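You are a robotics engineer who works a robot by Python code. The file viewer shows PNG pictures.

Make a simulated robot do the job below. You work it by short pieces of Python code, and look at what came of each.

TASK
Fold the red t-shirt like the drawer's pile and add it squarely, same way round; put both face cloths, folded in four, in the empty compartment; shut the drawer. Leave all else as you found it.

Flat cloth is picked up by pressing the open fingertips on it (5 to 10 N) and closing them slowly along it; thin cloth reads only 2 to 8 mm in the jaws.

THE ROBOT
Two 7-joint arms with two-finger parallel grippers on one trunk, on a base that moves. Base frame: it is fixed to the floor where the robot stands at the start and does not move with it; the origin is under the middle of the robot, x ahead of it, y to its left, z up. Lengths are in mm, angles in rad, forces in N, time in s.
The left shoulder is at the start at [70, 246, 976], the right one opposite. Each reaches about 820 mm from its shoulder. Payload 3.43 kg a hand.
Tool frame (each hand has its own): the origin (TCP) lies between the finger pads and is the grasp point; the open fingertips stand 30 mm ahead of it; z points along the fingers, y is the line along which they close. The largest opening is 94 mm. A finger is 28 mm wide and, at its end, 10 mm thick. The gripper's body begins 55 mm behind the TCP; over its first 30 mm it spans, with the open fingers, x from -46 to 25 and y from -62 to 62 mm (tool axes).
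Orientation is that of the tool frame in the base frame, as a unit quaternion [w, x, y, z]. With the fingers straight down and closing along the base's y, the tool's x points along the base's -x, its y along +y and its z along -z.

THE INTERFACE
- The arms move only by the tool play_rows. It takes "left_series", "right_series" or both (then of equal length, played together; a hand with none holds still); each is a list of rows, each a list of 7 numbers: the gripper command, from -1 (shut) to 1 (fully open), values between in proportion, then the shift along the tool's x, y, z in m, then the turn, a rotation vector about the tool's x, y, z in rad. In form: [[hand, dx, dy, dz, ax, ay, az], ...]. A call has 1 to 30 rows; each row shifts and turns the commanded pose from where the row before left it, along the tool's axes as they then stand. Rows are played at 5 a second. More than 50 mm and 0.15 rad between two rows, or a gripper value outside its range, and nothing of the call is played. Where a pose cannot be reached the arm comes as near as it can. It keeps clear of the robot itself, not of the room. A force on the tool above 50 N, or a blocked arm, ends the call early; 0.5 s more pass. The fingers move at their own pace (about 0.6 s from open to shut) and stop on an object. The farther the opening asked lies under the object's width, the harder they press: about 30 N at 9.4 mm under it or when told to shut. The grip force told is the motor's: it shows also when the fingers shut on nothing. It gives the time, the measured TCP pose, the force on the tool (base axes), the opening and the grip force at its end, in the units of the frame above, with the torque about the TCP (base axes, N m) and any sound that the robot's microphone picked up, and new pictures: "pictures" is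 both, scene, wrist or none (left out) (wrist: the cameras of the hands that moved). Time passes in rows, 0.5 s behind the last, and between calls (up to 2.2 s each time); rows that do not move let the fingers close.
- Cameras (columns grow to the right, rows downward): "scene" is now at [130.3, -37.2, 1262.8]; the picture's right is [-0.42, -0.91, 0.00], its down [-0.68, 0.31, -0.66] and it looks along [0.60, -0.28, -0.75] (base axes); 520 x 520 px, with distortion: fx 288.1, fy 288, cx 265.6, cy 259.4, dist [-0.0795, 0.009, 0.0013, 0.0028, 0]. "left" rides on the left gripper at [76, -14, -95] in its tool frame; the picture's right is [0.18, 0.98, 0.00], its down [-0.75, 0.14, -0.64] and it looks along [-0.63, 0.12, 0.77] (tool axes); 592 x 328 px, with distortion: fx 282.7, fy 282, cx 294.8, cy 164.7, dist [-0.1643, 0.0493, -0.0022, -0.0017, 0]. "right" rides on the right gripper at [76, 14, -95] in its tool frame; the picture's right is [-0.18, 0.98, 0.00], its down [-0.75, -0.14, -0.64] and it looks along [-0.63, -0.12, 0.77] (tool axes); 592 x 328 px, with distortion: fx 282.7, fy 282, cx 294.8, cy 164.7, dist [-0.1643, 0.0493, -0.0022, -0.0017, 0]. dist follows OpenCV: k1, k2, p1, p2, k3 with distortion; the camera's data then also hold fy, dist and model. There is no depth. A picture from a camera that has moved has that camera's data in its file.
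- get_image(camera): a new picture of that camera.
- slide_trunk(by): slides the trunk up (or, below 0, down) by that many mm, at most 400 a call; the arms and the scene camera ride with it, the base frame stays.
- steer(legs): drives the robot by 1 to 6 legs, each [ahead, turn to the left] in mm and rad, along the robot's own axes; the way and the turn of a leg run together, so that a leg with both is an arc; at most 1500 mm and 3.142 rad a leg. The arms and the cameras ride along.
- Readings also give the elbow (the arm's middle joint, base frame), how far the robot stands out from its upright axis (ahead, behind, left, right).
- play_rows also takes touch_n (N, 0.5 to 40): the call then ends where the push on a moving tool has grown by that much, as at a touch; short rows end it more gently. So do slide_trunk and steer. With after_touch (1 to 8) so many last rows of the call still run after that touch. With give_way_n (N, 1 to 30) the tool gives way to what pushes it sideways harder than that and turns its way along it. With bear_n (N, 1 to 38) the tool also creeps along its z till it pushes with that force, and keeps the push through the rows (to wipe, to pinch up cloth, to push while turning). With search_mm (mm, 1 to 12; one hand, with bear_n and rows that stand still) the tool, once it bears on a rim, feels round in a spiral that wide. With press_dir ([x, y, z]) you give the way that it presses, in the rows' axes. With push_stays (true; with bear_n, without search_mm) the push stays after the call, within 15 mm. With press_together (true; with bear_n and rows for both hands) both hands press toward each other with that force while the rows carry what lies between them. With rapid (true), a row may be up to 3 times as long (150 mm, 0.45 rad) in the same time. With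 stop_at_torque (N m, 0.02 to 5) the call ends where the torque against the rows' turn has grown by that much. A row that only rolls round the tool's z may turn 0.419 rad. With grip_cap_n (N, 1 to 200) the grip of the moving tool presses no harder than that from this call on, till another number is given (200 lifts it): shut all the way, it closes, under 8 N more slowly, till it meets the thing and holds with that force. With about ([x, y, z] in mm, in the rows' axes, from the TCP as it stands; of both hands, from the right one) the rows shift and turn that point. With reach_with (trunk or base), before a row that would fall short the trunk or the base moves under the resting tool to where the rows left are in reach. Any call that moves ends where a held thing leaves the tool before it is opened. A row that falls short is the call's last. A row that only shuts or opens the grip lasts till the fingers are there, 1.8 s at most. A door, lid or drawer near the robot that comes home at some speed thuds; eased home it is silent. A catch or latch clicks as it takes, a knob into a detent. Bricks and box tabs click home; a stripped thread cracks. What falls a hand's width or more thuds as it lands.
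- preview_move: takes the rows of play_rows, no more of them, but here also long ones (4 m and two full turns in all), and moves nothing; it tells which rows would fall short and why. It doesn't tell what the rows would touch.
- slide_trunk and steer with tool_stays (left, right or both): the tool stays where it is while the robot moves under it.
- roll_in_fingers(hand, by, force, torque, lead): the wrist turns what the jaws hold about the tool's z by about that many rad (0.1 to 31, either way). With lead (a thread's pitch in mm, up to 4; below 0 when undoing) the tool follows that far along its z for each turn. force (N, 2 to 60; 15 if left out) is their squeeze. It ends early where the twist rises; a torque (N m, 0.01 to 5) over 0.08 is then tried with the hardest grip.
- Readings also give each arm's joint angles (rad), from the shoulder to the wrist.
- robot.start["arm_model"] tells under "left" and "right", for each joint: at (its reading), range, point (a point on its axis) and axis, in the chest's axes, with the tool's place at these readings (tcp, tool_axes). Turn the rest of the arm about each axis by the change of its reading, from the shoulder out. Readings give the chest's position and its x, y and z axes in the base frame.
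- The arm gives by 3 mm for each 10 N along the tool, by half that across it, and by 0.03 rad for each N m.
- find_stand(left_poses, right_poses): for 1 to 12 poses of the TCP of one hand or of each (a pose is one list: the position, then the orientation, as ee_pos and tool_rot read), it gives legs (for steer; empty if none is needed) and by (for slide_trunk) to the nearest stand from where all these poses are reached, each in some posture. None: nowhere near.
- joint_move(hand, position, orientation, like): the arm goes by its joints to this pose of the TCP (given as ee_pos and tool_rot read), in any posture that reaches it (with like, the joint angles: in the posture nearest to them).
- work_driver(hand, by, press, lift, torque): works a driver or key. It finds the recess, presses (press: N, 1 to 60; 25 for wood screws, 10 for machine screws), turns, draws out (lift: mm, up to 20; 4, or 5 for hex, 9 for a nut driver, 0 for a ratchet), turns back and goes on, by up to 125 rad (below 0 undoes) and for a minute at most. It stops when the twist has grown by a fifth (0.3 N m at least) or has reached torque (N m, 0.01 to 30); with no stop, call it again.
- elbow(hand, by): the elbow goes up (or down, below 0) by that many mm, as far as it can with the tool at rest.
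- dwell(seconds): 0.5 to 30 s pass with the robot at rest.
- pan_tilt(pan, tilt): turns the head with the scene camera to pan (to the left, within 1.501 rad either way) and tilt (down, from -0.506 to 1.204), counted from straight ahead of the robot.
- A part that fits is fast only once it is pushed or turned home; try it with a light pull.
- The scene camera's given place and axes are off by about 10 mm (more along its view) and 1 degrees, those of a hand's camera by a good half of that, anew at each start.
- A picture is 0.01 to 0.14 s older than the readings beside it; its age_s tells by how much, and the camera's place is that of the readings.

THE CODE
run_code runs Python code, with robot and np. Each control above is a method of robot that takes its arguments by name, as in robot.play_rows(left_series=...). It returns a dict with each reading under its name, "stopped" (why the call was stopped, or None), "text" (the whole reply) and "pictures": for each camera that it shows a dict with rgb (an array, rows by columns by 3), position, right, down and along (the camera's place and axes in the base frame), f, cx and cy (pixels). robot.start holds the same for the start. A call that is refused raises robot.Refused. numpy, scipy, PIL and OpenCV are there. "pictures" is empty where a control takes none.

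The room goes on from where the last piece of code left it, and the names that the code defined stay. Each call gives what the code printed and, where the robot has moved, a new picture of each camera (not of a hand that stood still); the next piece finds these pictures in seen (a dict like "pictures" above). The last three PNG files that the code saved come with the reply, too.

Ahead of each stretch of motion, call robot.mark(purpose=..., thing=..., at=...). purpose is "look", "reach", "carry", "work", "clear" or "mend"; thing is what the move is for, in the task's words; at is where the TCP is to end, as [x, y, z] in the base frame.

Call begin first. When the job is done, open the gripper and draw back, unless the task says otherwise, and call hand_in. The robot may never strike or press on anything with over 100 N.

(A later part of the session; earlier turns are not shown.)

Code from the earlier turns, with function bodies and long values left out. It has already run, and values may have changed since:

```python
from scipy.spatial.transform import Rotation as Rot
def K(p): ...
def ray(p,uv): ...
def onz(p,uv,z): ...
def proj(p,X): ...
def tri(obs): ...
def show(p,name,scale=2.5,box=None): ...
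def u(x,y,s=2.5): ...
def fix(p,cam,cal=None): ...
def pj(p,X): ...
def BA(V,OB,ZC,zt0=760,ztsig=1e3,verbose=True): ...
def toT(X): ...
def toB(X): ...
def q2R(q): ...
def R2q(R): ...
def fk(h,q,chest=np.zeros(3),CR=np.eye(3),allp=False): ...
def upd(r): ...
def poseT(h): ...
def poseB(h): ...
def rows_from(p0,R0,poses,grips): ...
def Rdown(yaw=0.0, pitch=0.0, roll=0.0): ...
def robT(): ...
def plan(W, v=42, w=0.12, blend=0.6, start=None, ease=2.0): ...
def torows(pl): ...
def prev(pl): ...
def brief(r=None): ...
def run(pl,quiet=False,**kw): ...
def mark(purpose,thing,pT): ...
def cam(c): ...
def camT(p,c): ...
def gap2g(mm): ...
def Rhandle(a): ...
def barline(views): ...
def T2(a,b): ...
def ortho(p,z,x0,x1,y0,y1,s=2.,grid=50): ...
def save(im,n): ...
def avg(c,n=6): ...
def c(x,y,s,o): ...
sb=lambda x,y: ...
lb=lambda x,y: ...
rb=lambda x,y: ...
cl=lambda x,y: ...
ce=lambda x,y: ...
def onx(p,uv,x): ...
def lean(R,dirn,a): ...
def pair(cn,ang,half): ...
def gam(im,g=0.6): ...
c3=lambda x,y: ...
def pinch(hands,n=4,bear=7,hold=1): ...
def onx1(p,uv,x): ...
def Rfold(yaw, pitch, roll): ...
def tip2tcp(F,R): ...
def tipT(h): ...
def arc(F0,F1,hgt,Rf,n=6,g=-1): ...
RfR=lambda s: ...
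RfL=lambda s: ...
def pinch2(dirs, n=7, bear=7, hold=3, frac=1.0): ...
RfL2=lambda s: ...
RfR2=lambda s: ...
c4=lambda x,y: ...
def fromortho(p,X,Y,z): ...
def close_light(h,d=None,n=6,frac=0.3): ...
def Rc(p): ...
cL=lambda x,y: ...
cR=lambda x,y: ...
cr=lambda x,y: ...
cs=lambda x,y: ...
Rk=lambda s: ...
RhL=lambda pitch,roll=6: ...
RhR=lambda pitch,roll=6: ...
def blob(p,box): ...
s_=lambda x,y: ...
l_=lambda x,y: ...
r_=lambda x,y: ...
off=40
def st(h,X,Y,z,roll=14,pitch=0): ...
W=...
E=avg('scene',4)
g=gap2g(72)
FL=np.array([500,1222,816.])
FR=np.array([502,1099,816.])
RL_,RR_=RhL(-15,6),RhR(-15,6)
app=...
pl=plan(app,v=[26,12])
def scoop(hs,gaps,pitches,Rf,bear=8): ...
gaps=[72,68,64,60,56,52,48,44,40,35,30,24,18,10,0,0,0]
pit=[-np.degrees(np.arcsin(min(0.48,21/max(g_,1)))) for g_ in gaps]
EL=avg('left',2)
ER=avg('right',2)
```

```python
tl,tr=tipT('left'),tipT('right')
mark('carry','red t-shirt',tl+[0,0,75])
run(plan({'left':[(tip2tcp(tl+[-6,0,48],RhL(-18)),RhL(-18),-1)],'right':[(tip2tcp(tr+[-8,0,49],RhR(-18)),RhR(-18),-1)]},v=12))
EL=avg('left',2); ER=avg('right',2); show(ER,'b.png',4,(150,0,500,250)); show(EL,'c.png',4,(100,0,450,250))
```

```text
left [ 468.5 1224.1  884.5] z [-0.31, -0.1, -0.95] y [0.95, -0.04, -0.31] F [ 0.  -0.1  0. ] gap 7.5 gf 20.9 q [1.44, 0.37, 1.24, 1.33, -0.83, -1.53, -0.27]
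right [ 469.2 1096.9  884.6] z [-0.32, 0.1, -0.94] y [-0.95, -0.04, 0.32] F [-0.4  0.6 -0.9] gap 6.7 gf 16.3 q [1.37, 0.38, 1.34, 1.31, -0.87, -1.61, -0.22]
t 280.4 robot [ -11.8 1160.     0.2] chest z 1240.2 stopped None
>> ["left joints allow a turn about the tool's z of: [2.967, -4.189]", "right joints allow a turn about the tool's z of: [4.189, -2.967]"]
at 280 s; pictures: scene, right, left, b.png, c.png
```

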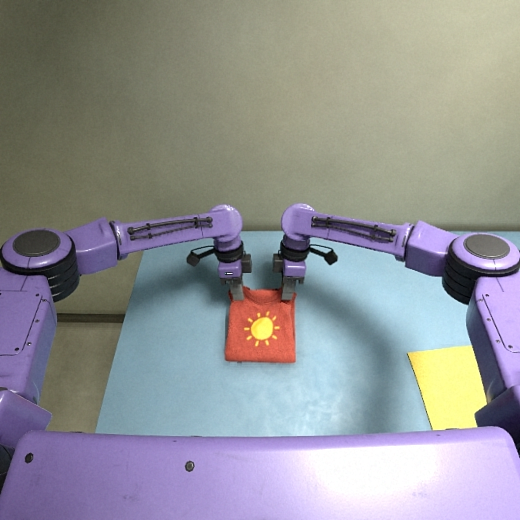

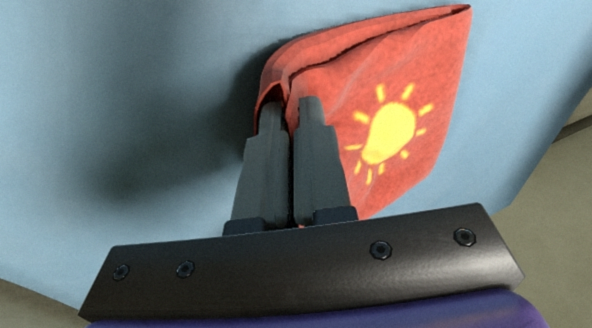

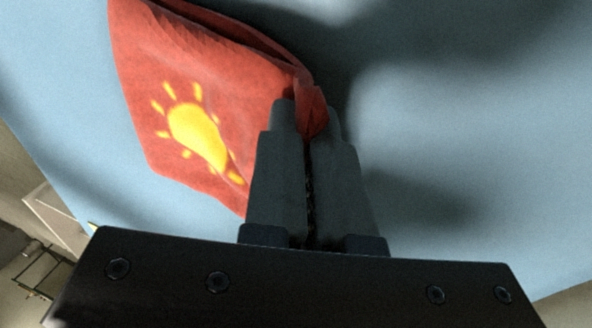

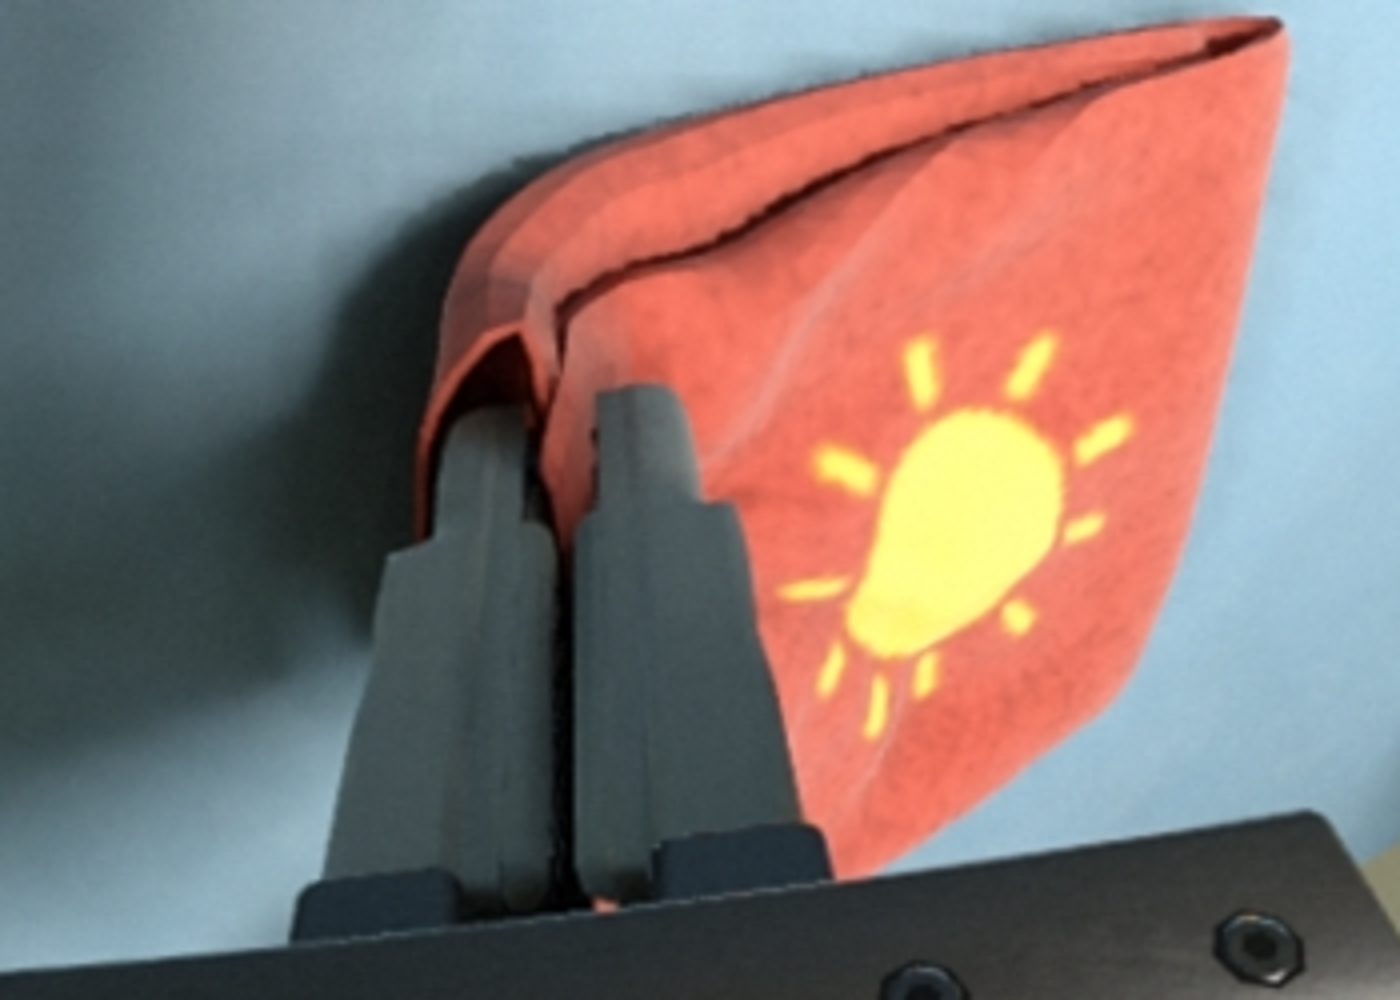

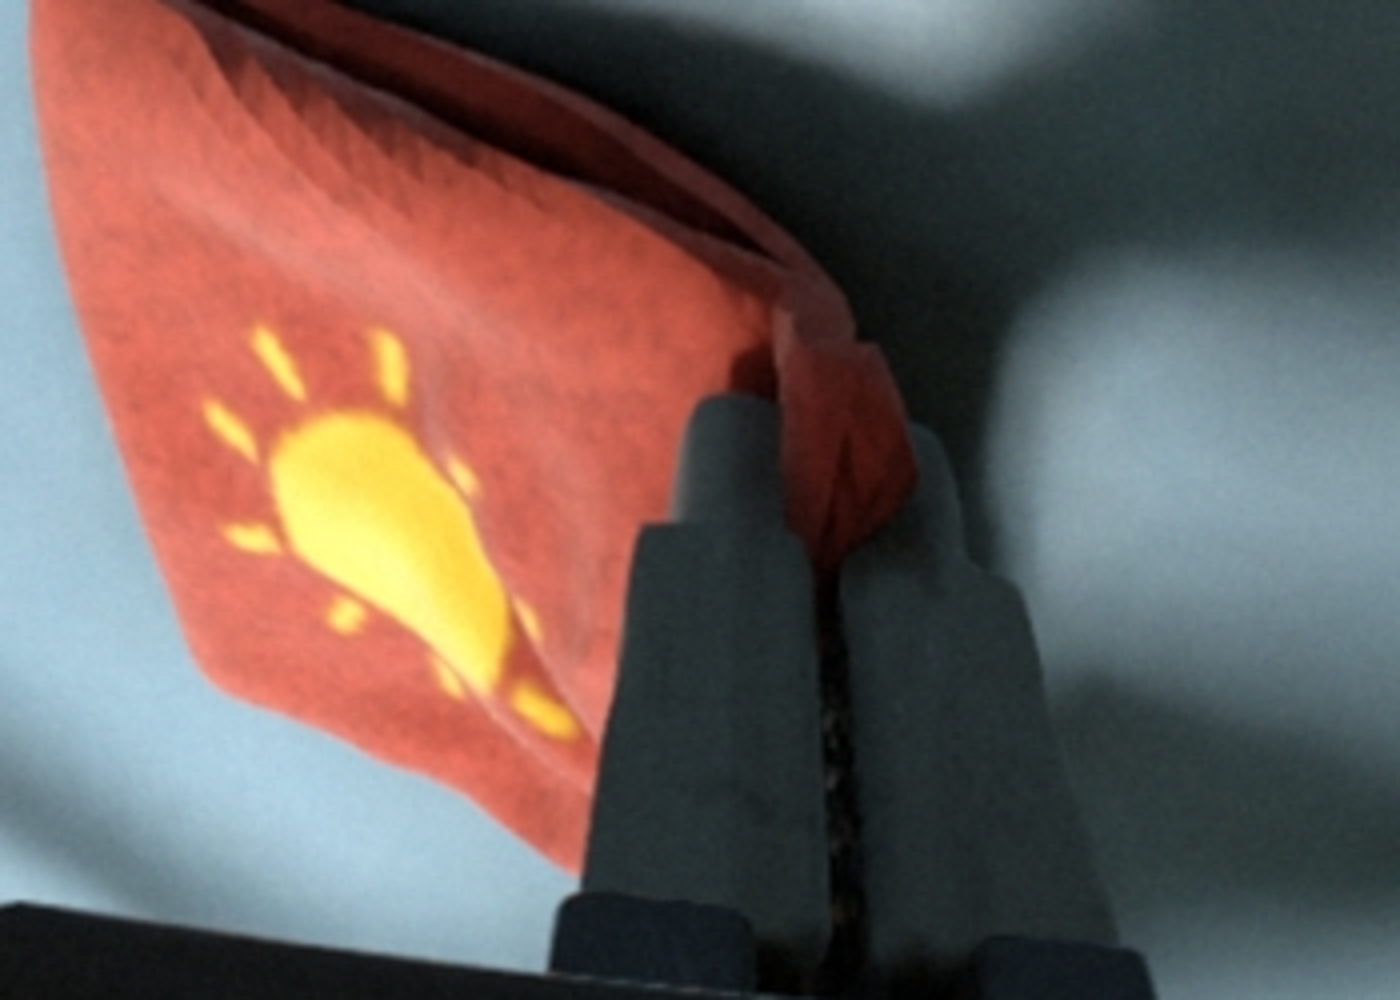

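```python
mark('carry','red t-shirt',[350,1224,1050])
W={'left':[(tip2tcp([420,1221,925],RhL(-8)),RhL(-8),-1),(tip2tcp([360,1221,1020],RhL(0)),RhL(0),-1)],'right':[(tip2tcp([420,1099,925],RhR(-8)),RhR(-8),-1),(tip2tcp([360,1099,1020],RhR(0)),RhR(0),-1)]}
pl=plan(W,v=18)
if prev(pl): run(pl)
E=avg('scene',2); show(E,'a.png',7,(190,260,340,380))
```

```text
14 rows: every row is in reach
left [ 361.  1224.4 1049.9] z [-0.0, -0.11, -0.99] y [1.0, 0.0, -0.0] F [-0.4 -0.1 -0.5] gap 7.4 gf 20.2 q [1.87, 0.69, 1.28, 2.17, -0.98, -1.49, 0.29]
right [ 359.  1096.2 1049.2] z [-0.0, 0.11, -0.99] y [-1.0, -0.0, 0.0] F [ 0.   0.  -0.2] gap 6.6 gf 15.5 q [1.77, 0.69, 1.38, 2.18, -1.0, -1.58, 0.36]
t 283.6 robot [ -11.8 1160.     0.2] chest z 1240.4 stopped None
>> ["left joints allow a turn about the tool's z of: [4.014, -4.189]", "right joints allow a turn about the tool's z of: [4.189, -4.014]"]
at 285 s; pictures: scene, right, left, a.png
```

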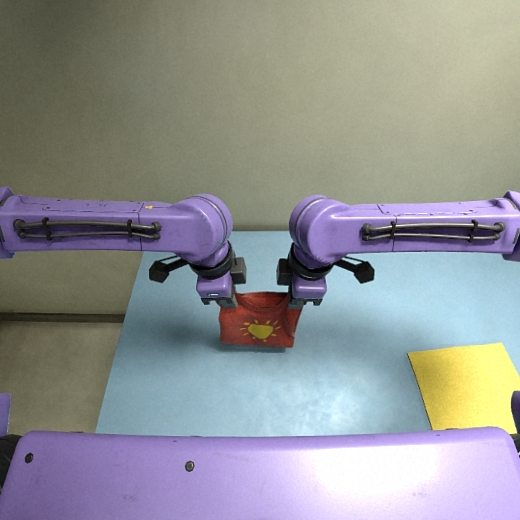

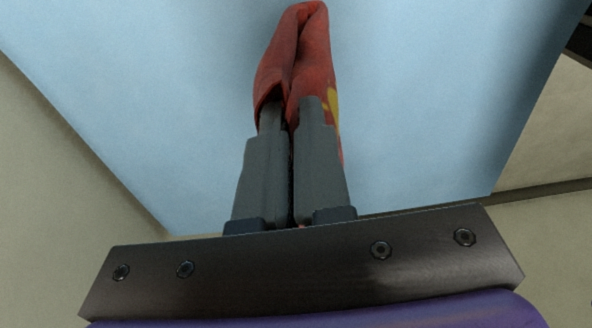

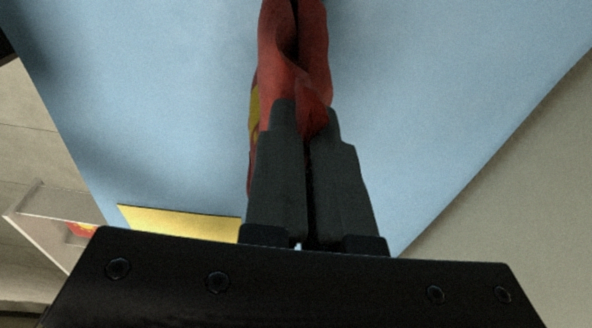

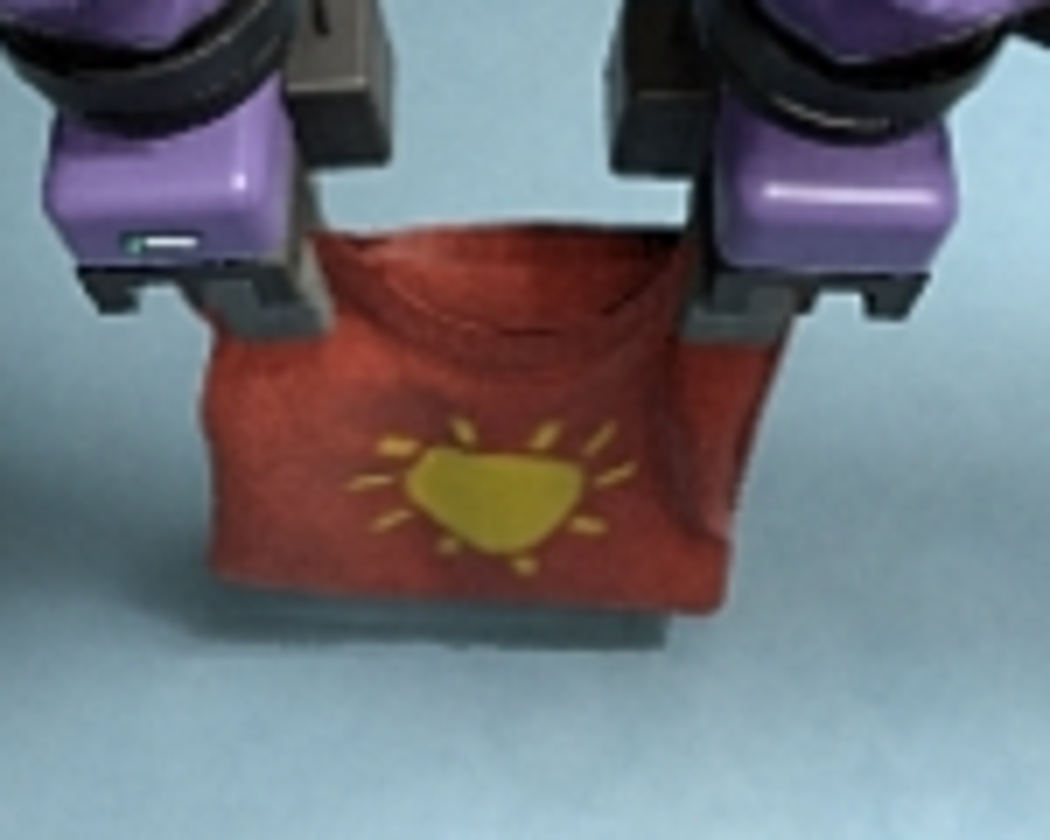

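```python
mark('carry','red t-shirt',[-180,420,1050])
r=upd(robot.steer(legs=[[-540,0],[0,np.radians(-105)],[590,0]])); brief(r)
x,y,h=robT(); h=np.radians(h); 
# arc to heading 0 that ends at Y=420
rad=(y-420)/(1-np.cos(h)); print('radius',rad,'ends at X',x-rad*np.sin(h))
```

```text
left [-707.3  216.2 1050.4] z [-0.1, 0.02, -0.99] y [-0.24, -0.97, 0.0] F [-0.1 -0.1 -0.2] gap 7.1 gf 19.7 q [1.87, 0.68, 1.28, 2.17, -0.98, -1.49, 0.29]
right [-831.3  247.8 1050. ] z [0.1, -0.03, -0.99] y [0.24, 0.97, -0.01] F [-0.2 -0.1 -0.1] gap 6.5 gf 15.5 q [1.77, 0.69, 1.38, 2.18, -1.01, -1.58, 0.37]
t 295.0 robot [-692.2  596.8 -103.1] chest z 1240.4 stopped None
radius 144.2479745583383 ends at X -551.6916830056937
at 296 s; pictures: scene, right, left
```

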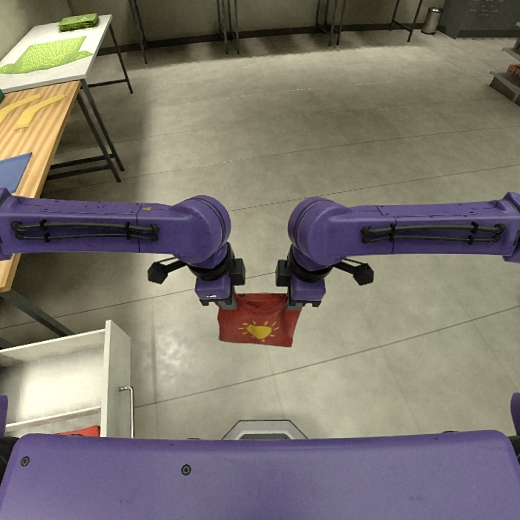

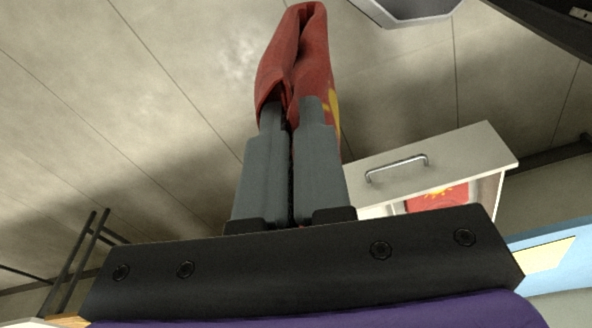

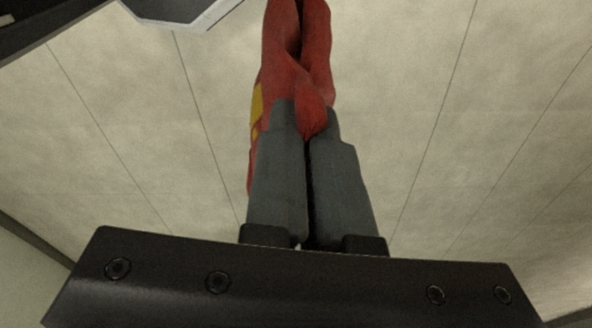

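```python
r=upd(robot.steer(legs=[[rad*(-h),-h]])); brief(r)
E=avg('scene',3); show(E,'a.png',4,(130,230,430,450))
```

```text
left [-175.3  475.2 1049.5] z [-0.0, -0.1, -0.99] y [1.0, -0.03, 0.0] F [ 0.4  0.2 -0.1] gap 7.1 gf 19.4 q [1.88, 0.68, 1.28, 2.17, -0.98, -1.49, 0.29]
right [-181.1  347.7 1049.7] z [0.01, 0.11, -0.99] y [-1.0, 0.03, -0.01] F [ 0.1 -0.2 -0.2] gap 6.5 gf 15.8 q [1.78, 0.69, 1.37, 2.18, -1.01, -1.57, 0.37]
t 303.2 robot [-553.6  419.    -1.6] chest z 1240.4 stopped None
>> ['cut short: leg 1']
at 305 s; pictures: scene, right, left, a.png
```

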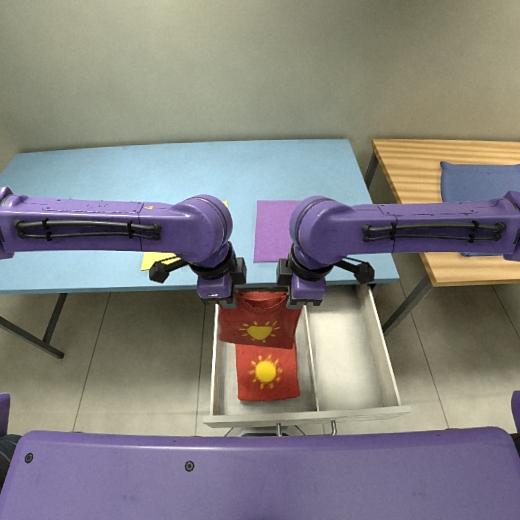

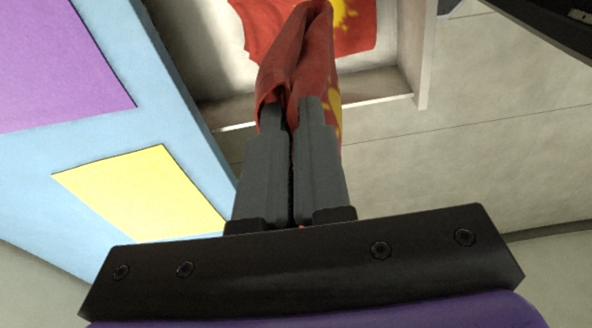

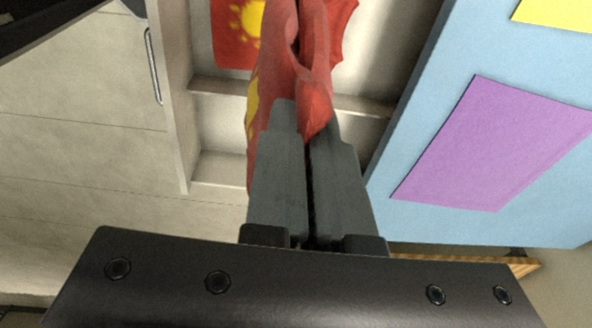

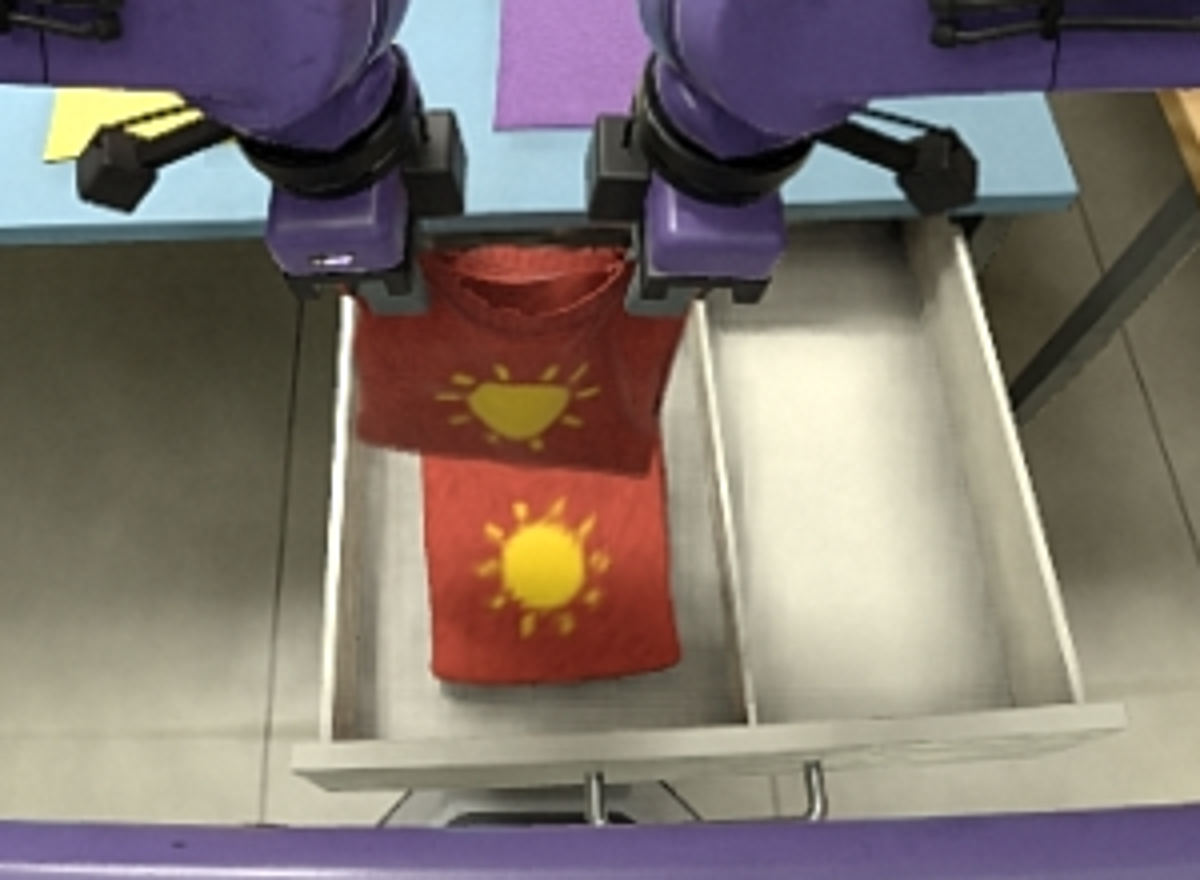

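```python
E=avg('scene',3)
show(E,'e.png',2)
im=ortho(E,677,-400,50,50,600,2)
save(im,'o.png')
print(robT(),poseT('left'),poseT('right'),tipT('left'),tipT('right'))
import inspect
```

```text
(np.float64(-553.6479873002862), np.float64(418.9960813162124), np.float64(-1.5909054368321567)) (array([-175.3,  475.2, 1049.5]), array([[ 0. ,  1. , -0. ],
       [ 1. , -0. , -0.1],
       [-0.1,  0. , -1. ]])) (array([-181.1,  347.7, 1049.7]), array([[-0. , -1. ,  0. ],
       [-1. ,  0. ,  0.1],
       [-0.1, -0. , -1. ]])) [-175.4  472.1 1019.7] [-180.8  350.8 1019.9]
at 305 s; pictures: e.png, o.png
```

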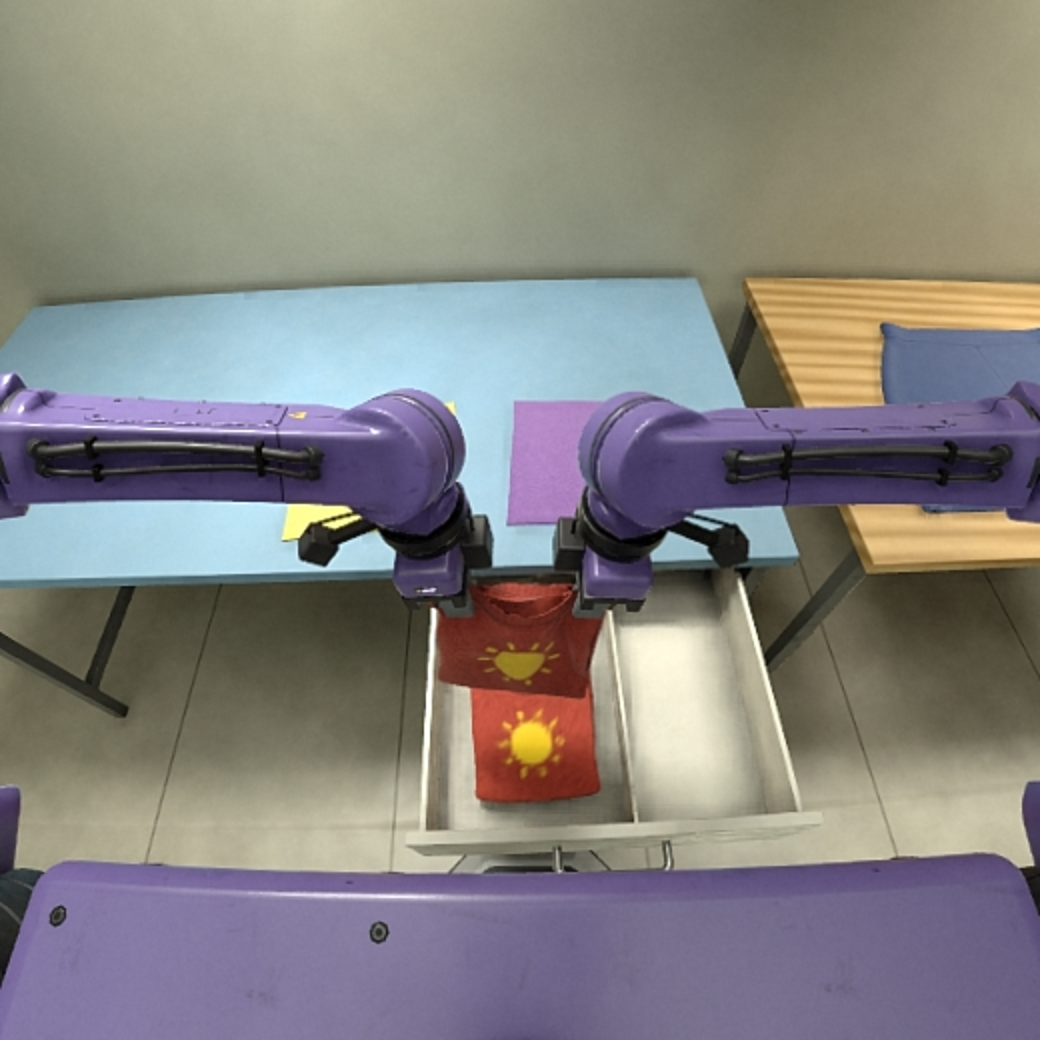

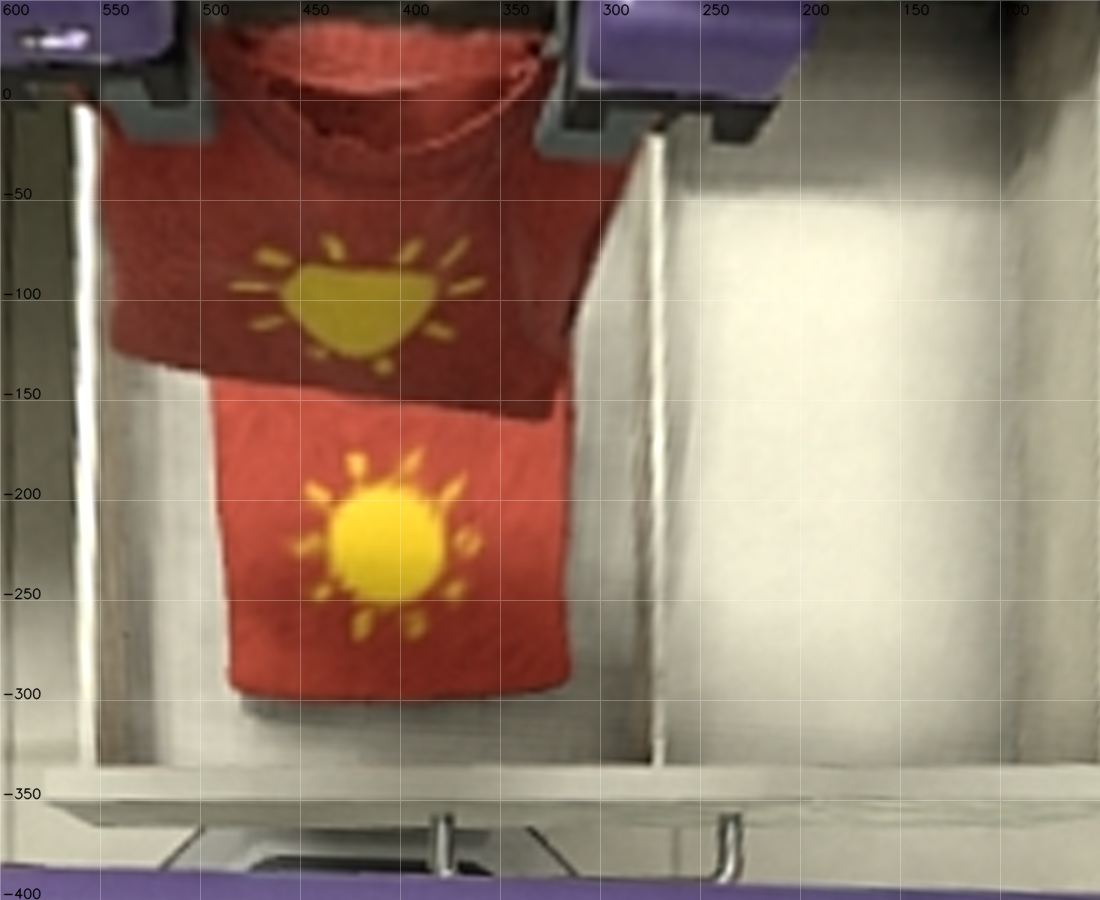

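```python
PL=avg('left',2); PR=avg('right',2)
show(PL,'l.png',2); show(PR,'r.png',2)
show(E,'e.png',5,(200,270,330,410))
print(E['position'],PL['position'],PR['position'])
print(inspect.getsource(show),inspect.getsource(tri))
```

```text
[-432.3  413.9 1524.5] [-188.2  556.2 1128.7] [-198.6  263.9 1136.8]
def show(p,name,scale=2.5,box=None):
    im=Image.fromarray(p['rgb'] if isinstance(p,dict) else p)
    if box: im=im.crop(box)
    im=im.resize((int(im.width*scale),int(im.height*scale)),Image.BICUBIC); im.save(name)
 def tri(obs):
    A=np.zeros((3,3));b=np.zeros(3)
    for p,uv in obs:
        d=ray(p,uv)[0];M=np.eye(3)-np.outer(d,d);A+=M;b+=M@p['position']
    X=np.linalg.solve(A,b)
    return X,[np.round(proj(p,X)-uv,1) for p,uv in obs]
at 305 s; pictures: l.png, r.png, e.png
```

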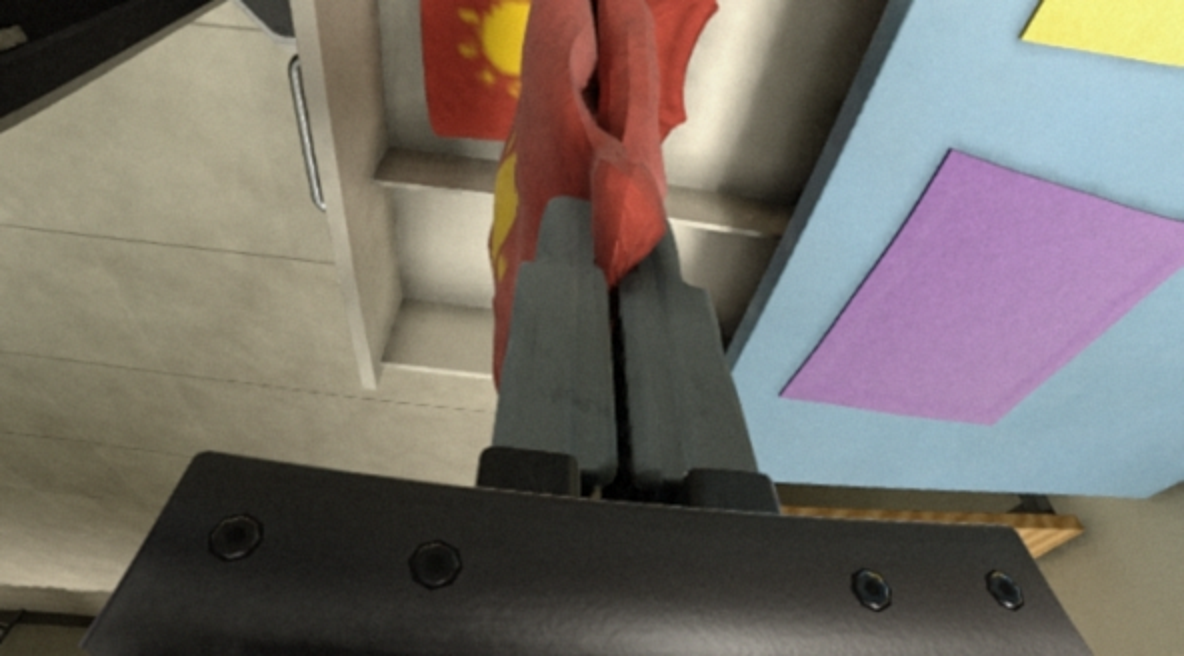

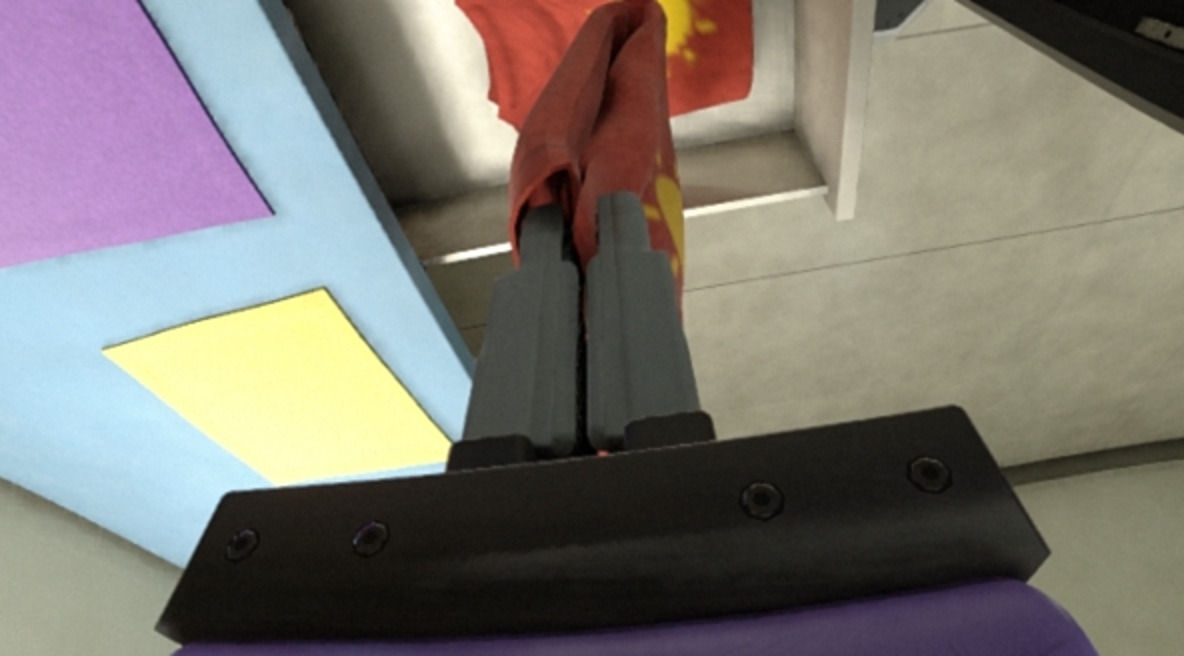

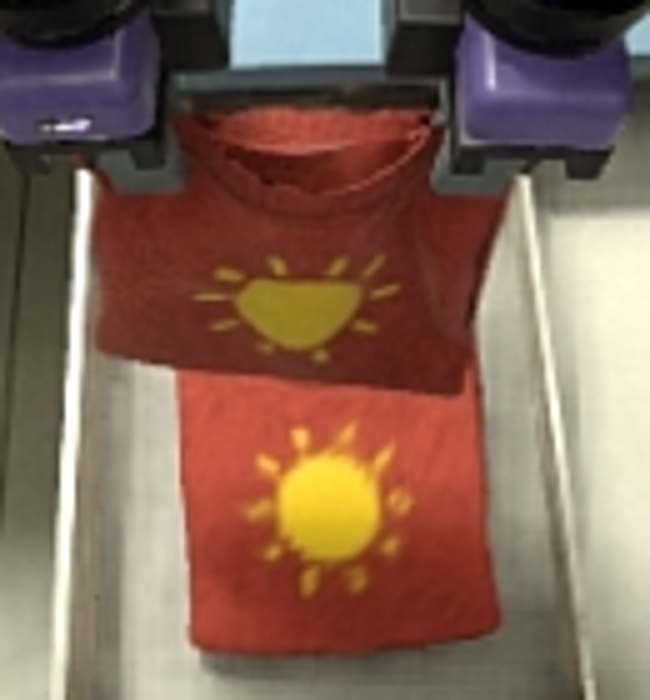

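```python
print(tri([(E,np.array([292.4,348.6])),(PR,np.array([320,1.]))]))
for z in (850,860,870,880): print(z,onz(E,(292.4,348.6),z),onz(E,(220,340.4),z))
for z in (670,677,685):
  print(z,[onz(E,uv,z) for uv in [(200+192/5,270+648/5),(200+498/5,270+630/5),(200+180/5,270+380/5),(200+478/5,270+370/5),(200+328/5,270+508/5)]])
print('sun',tri([(E,np.array([200+328/5,270+508/5])),(PL,np.array([258,18.]))]))
print('NR',tri([(E,np.array([200+498/5,270+630/5])),(PL,np.array([216,68.]))]))
print('NL',tri([(E,np.array([200+192/5,270+648/5])),(PR,np.array([375,48.]))]))
print([onz(PL,uv,677) for uv in [(359,3),(342,61)]],[onz(PR,uv,677) for uv in [(229,1),(250,57)]])
```

```text
(array([-212.8,  343.4,  846.5]), [array([-0.8, -0.7]), array([ 1.5, -2.2])])
850 [-215.8  342.2  850. ] [-189.8  514.6  850. ]
860 [-219.   343.3  860. ] [-193.4  513.1  860. ]
870 [-222.3  344.3  870. ] [-197.   511.6  870. ]
880 [-225.5  345.4  880. ] [-200.6  510.1  880. ]
670 [array([-295.3,  483.6,  670. ]), array([-292. ,  315.1,  670. ]), array([-144. ,  492.2,  670. ]), array([-144.3,  312.1,  670. ]), array([-222.4,  406. ,  670. ])]
677 [array([-296.4,  483. ,  677. ]), array([-293.2,  315.9,  677. ]), array([-146.4,  491.6,  677. ]), array([-146.7,  313. ,  677. ]), array([-224.1,  406.1,  677. ])]
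685 [array([-297.7,  482.4,  685. ]), array([-294.5,  316.8,  685. ]), array([-149.1,  490.9,  685. ]), array([-149.4,  313.9,  685. ]), array([-226. ,  406.1,  685. ])]
sun (array([-225.6,  406.7,  680.6]), [array([-0.2,  0.2]), array([0.3, 0.4])])
NR (array([-292.8,  315.3,  683.1]), [array([ 0.4, -0.6]), array([-0.8, -0.9])])
NL (array([-296.9,  483. ,  683.4]), [array([-0.2, -0.2]), array([ 0.3, -0.3])])
[array([-79.1, 453.9, 677. ]), array([-80.4, 357. , 677. ])] [array([-84.2, 360.6, 677. ]), array([-86.4, 456.4, 677. ])]
at 305 s; pictures: none, as the robot has not moved
```

```python
def RhLy(p,yaw,roll=6): return Rot.from_euler('z',np.radians(yaw)).as_matrix()@RhL(p,roll)
def RhRy(p,yaw,roll=6): return Rot.from_euler('z',np.radians(yaw)).as_matrix()@RhR(p,roll)
def two(FL,FR,p,yaw,g=-1):
    RL_,RR_=RhLy(p,yaw),RhRy(p,yaw); return (tip2tcp(FL,RL_),RL_,g),(tip2tcp(FR,RR_),RR_,g)
def W2(lst):
    return {'left':[a for a,b in lst],'right':[b for a,b in lst]}
w1=[two((-255,463,950),(-254,341,956),0,1),two((-276,459,868),(-271,337.5,877),-2,2.5)]
w2=[two((-235,460,820),(-230,338.5,828),-10,2),two((-180,461,760),(-173,339.5,765),-20,1.5),two((-140,462,705),(-130,340.5,705),-25,1.3)]
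pl=plan(W2(w1+w2),v=35); print(prev(pl))
pl=plan(W2(w1),v=30)
if prev(pl):
    mark('carry','red t-shirt',w1[-1][0][0]); run(pl)
    robot.dwell(seconds=0.5) if False else None
    E=avg('scene',2); PL=avg('left',1); PR=avg('right',1)
    show(E,'e.png',5,(190,280,350,440)); show(PL,'l.png',2); show(PR,'r.png',2)
```

```text
15 rows: every row is in reach
True
9 rows: every row is in reach
left [-275.   462.4  897.6] z [-0.03, -0.1, -0.99] y [1.0, 0.04, -0.03] F [-0.6 -0.1  0.3] gap 7.1 gf 19.7 q [1.58, 0.53, 1.03, 2.29, -1.6, -1.25, 0.68]
right [-270.1  334.8  906.4] z [-0.04, 0.1, -0.99] y [-1.0, -0.04, 0.04] F [0.  0.  0.1] gap 6.5 gf 15.4 q [1.47, 0.71, 1.14, 2.33, -1.56, -1.38, 0.44]
t 307.1 robot [-553.6  419.    -1.6] chest z 1240.2 stopped None
>> ["left joints allow a turn about the tool's z of: [3.665, -2.269]", "right joints allow a turn about the tool's z of: [2.443, -3.316]"]
at 309 s; pictures: scene, right, left, e.png, l.png, r.png
```

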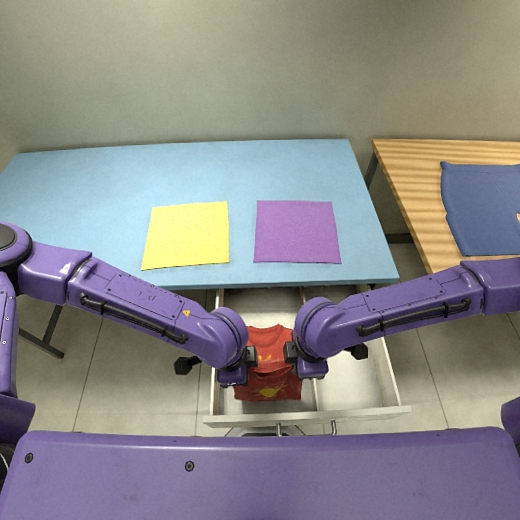

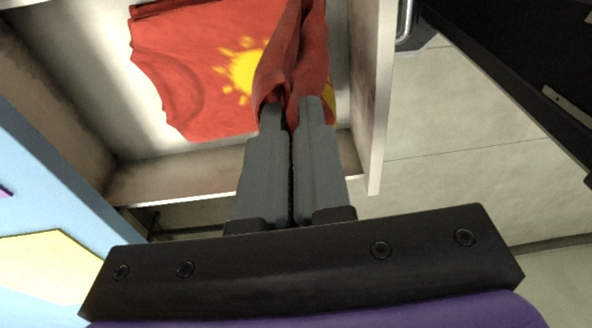

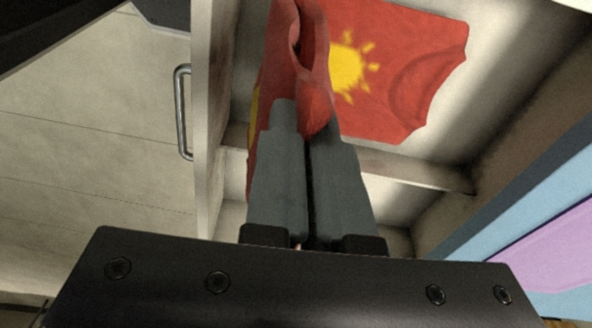

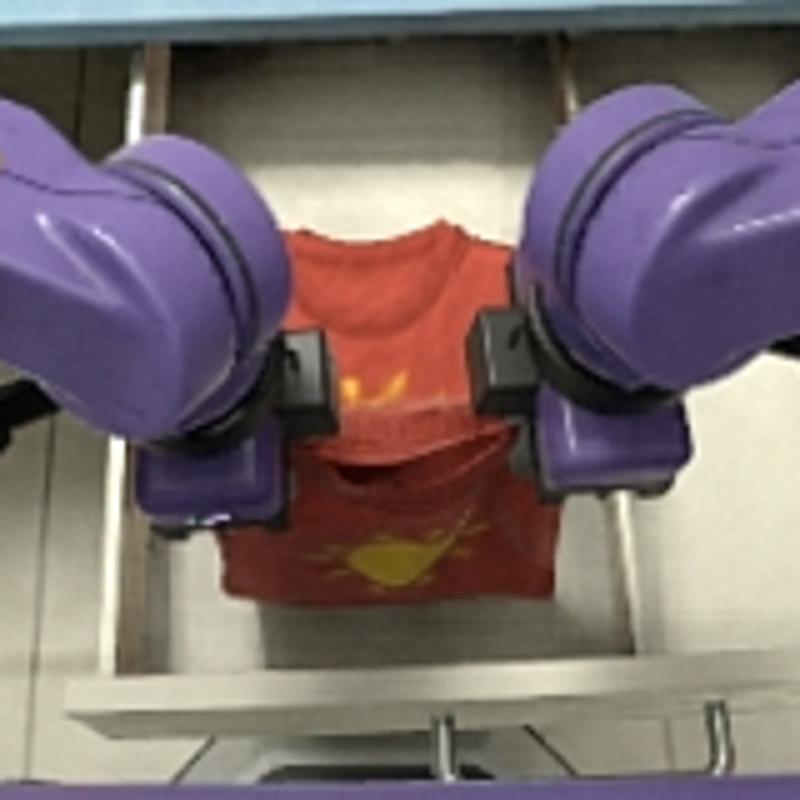

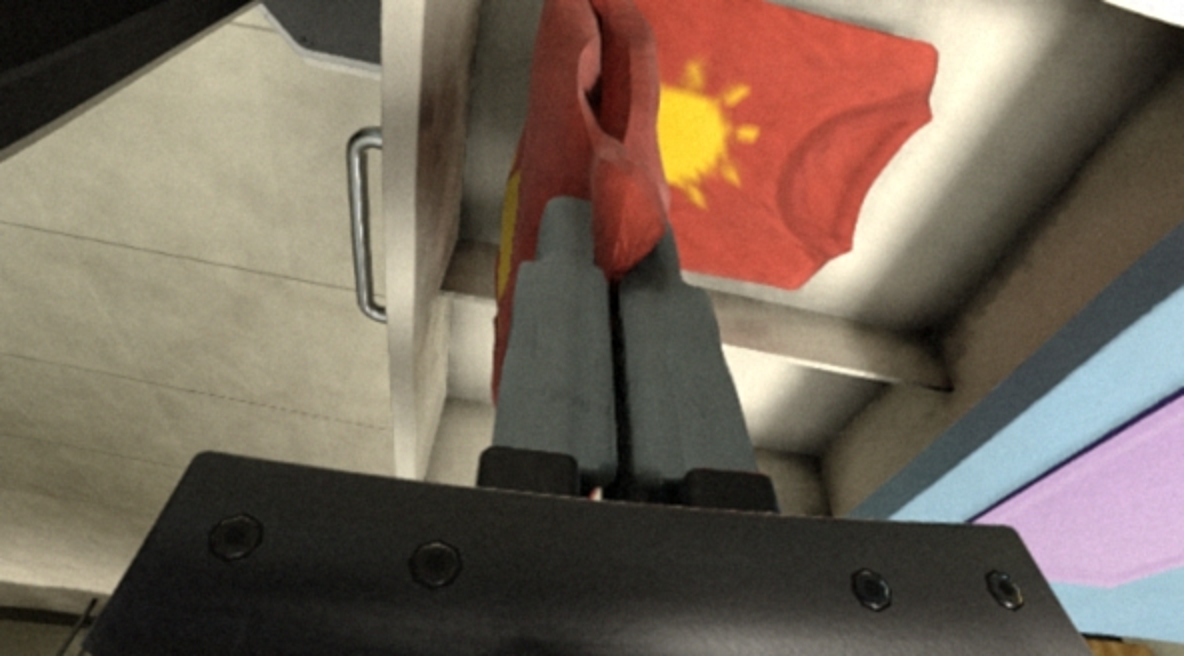

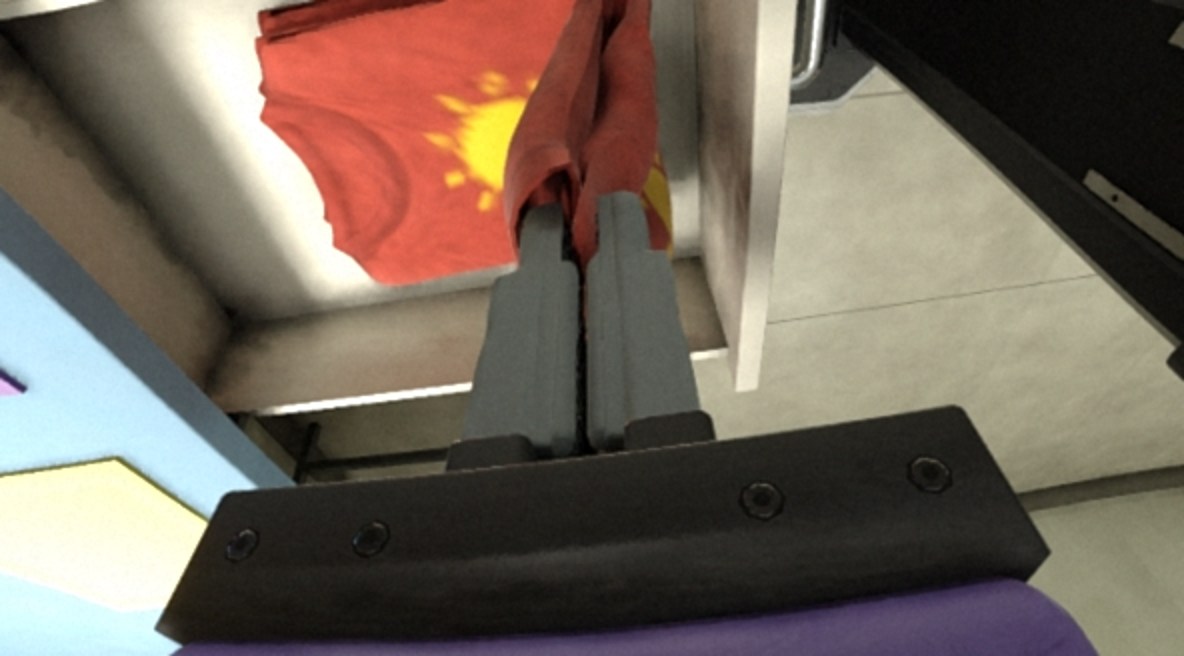

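```python
for z in (690,700,710): print(z,onz(E,(190+224/5,280+596/5),z),onz(E,(190+553/5,280+598/5),z))
print(tipT('left'),tipT('right'))
# pile far corners
print([onz(PL,np.array(uv)/2,682) for uv in [(936,44),(932,118),(853,251),(797,289)]])
print([onz(PR,np.array(uv)/2,682) for uv in [(258,40),(262,118),(335,245),(385,283)]])
show(E,'e.png',8,(225,345,315,415))
```

```text
690 [-297.4  491.6  690. ] [-304.6  315.6  690. ]
700 [-299.   490.7  700. ] [-306.2  316.8  700. ]
710 [-300.6  489.7  710. ] [-307.7  317.9  710. ]
[-275.8  459.2  867.8] [-271.3  337.9  876.6]
[array([-109.4,  496.5,  682. ]), array([-87.2, 460.4, 682. ]), array([-82.5, 363.2, 682. ]), array([-103.5,  322.2,  682. ])]
[array([-107.7,  315.4,  682. ]), array([-87.6, 356.9, 682. ]), array([-90.1, 452.8, 682. ]), array([-110.9,  492.4,  682. ])]
at 309 s; pictures: e.png
```

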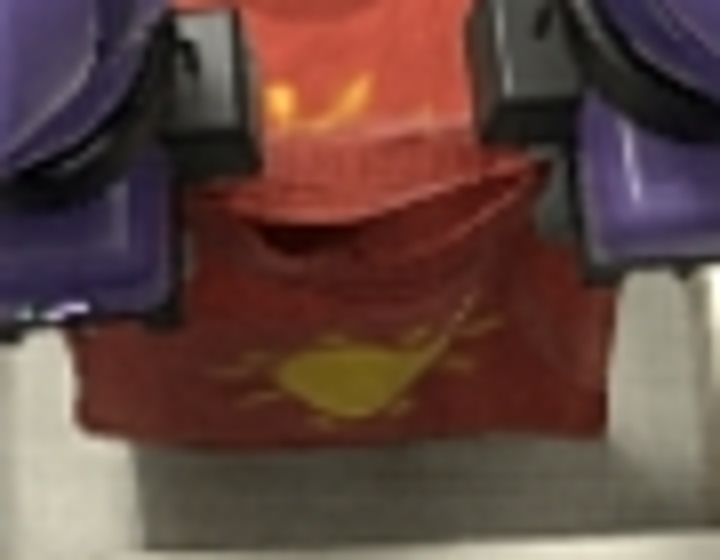

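```python
w2=[two((-266,457,850),(-260,335.5,856),-4,2.5),two((-234,459,812),(-227,337.5,816),-10,2),two((-197,461.5,774),(-190,340,777),-17,1.8),two((-163,463.5,736),(-156,342,738),-22,1.5),two((-143,464.5,711),(-136,343,711),-25,1.5)]
pl=plan(W2(w2),v=16,blend=0.8)
if prev(pl):
    mark('carry','red t-shirt',w2[-1][0][0]); run(pl)
    E=avg('scene',2); PL=avg('left',1); PR=avg('right',1)
    save(ortho(E,700,-370,-20,250,560,3),'o.png'); show(PL,'l.png',2); show(PR,'r.png',2)
```

```text
17 rows: every row is in reach
left [-131.3  468.   738.2] z [-0.42, -0.11, -0.9] y [0.91, -0.01, -0.42] F [-0.8  0.1  1.2] gap 7.1 gf 19.4 q [1.14, 0.25, 1.18, 1.09, -0.92, -1.35, -0.41]
right [-123.1  340.9  738.9] z [-0.42, 0.08, -0.9] y [-0.91, -0.07, 0.42] F [-0.8  0.8  0.2] gap 6.5 gf 15.7 q [1.09, 0.22, 1.26, 1.01, -0.95, -1.47, -0.49]
t 314.5 robot [-553.6  419.    -1.6] chest z 1239.5 stopped None
>> ["left joints allow a turn about the tool's z of: [2.618, -4.189]", "right joints allow a turn about the tool's z of: [4.189, -2.618]"]
at 316 s; pictures: scene, right, left, o.png, l.png, r.png
```

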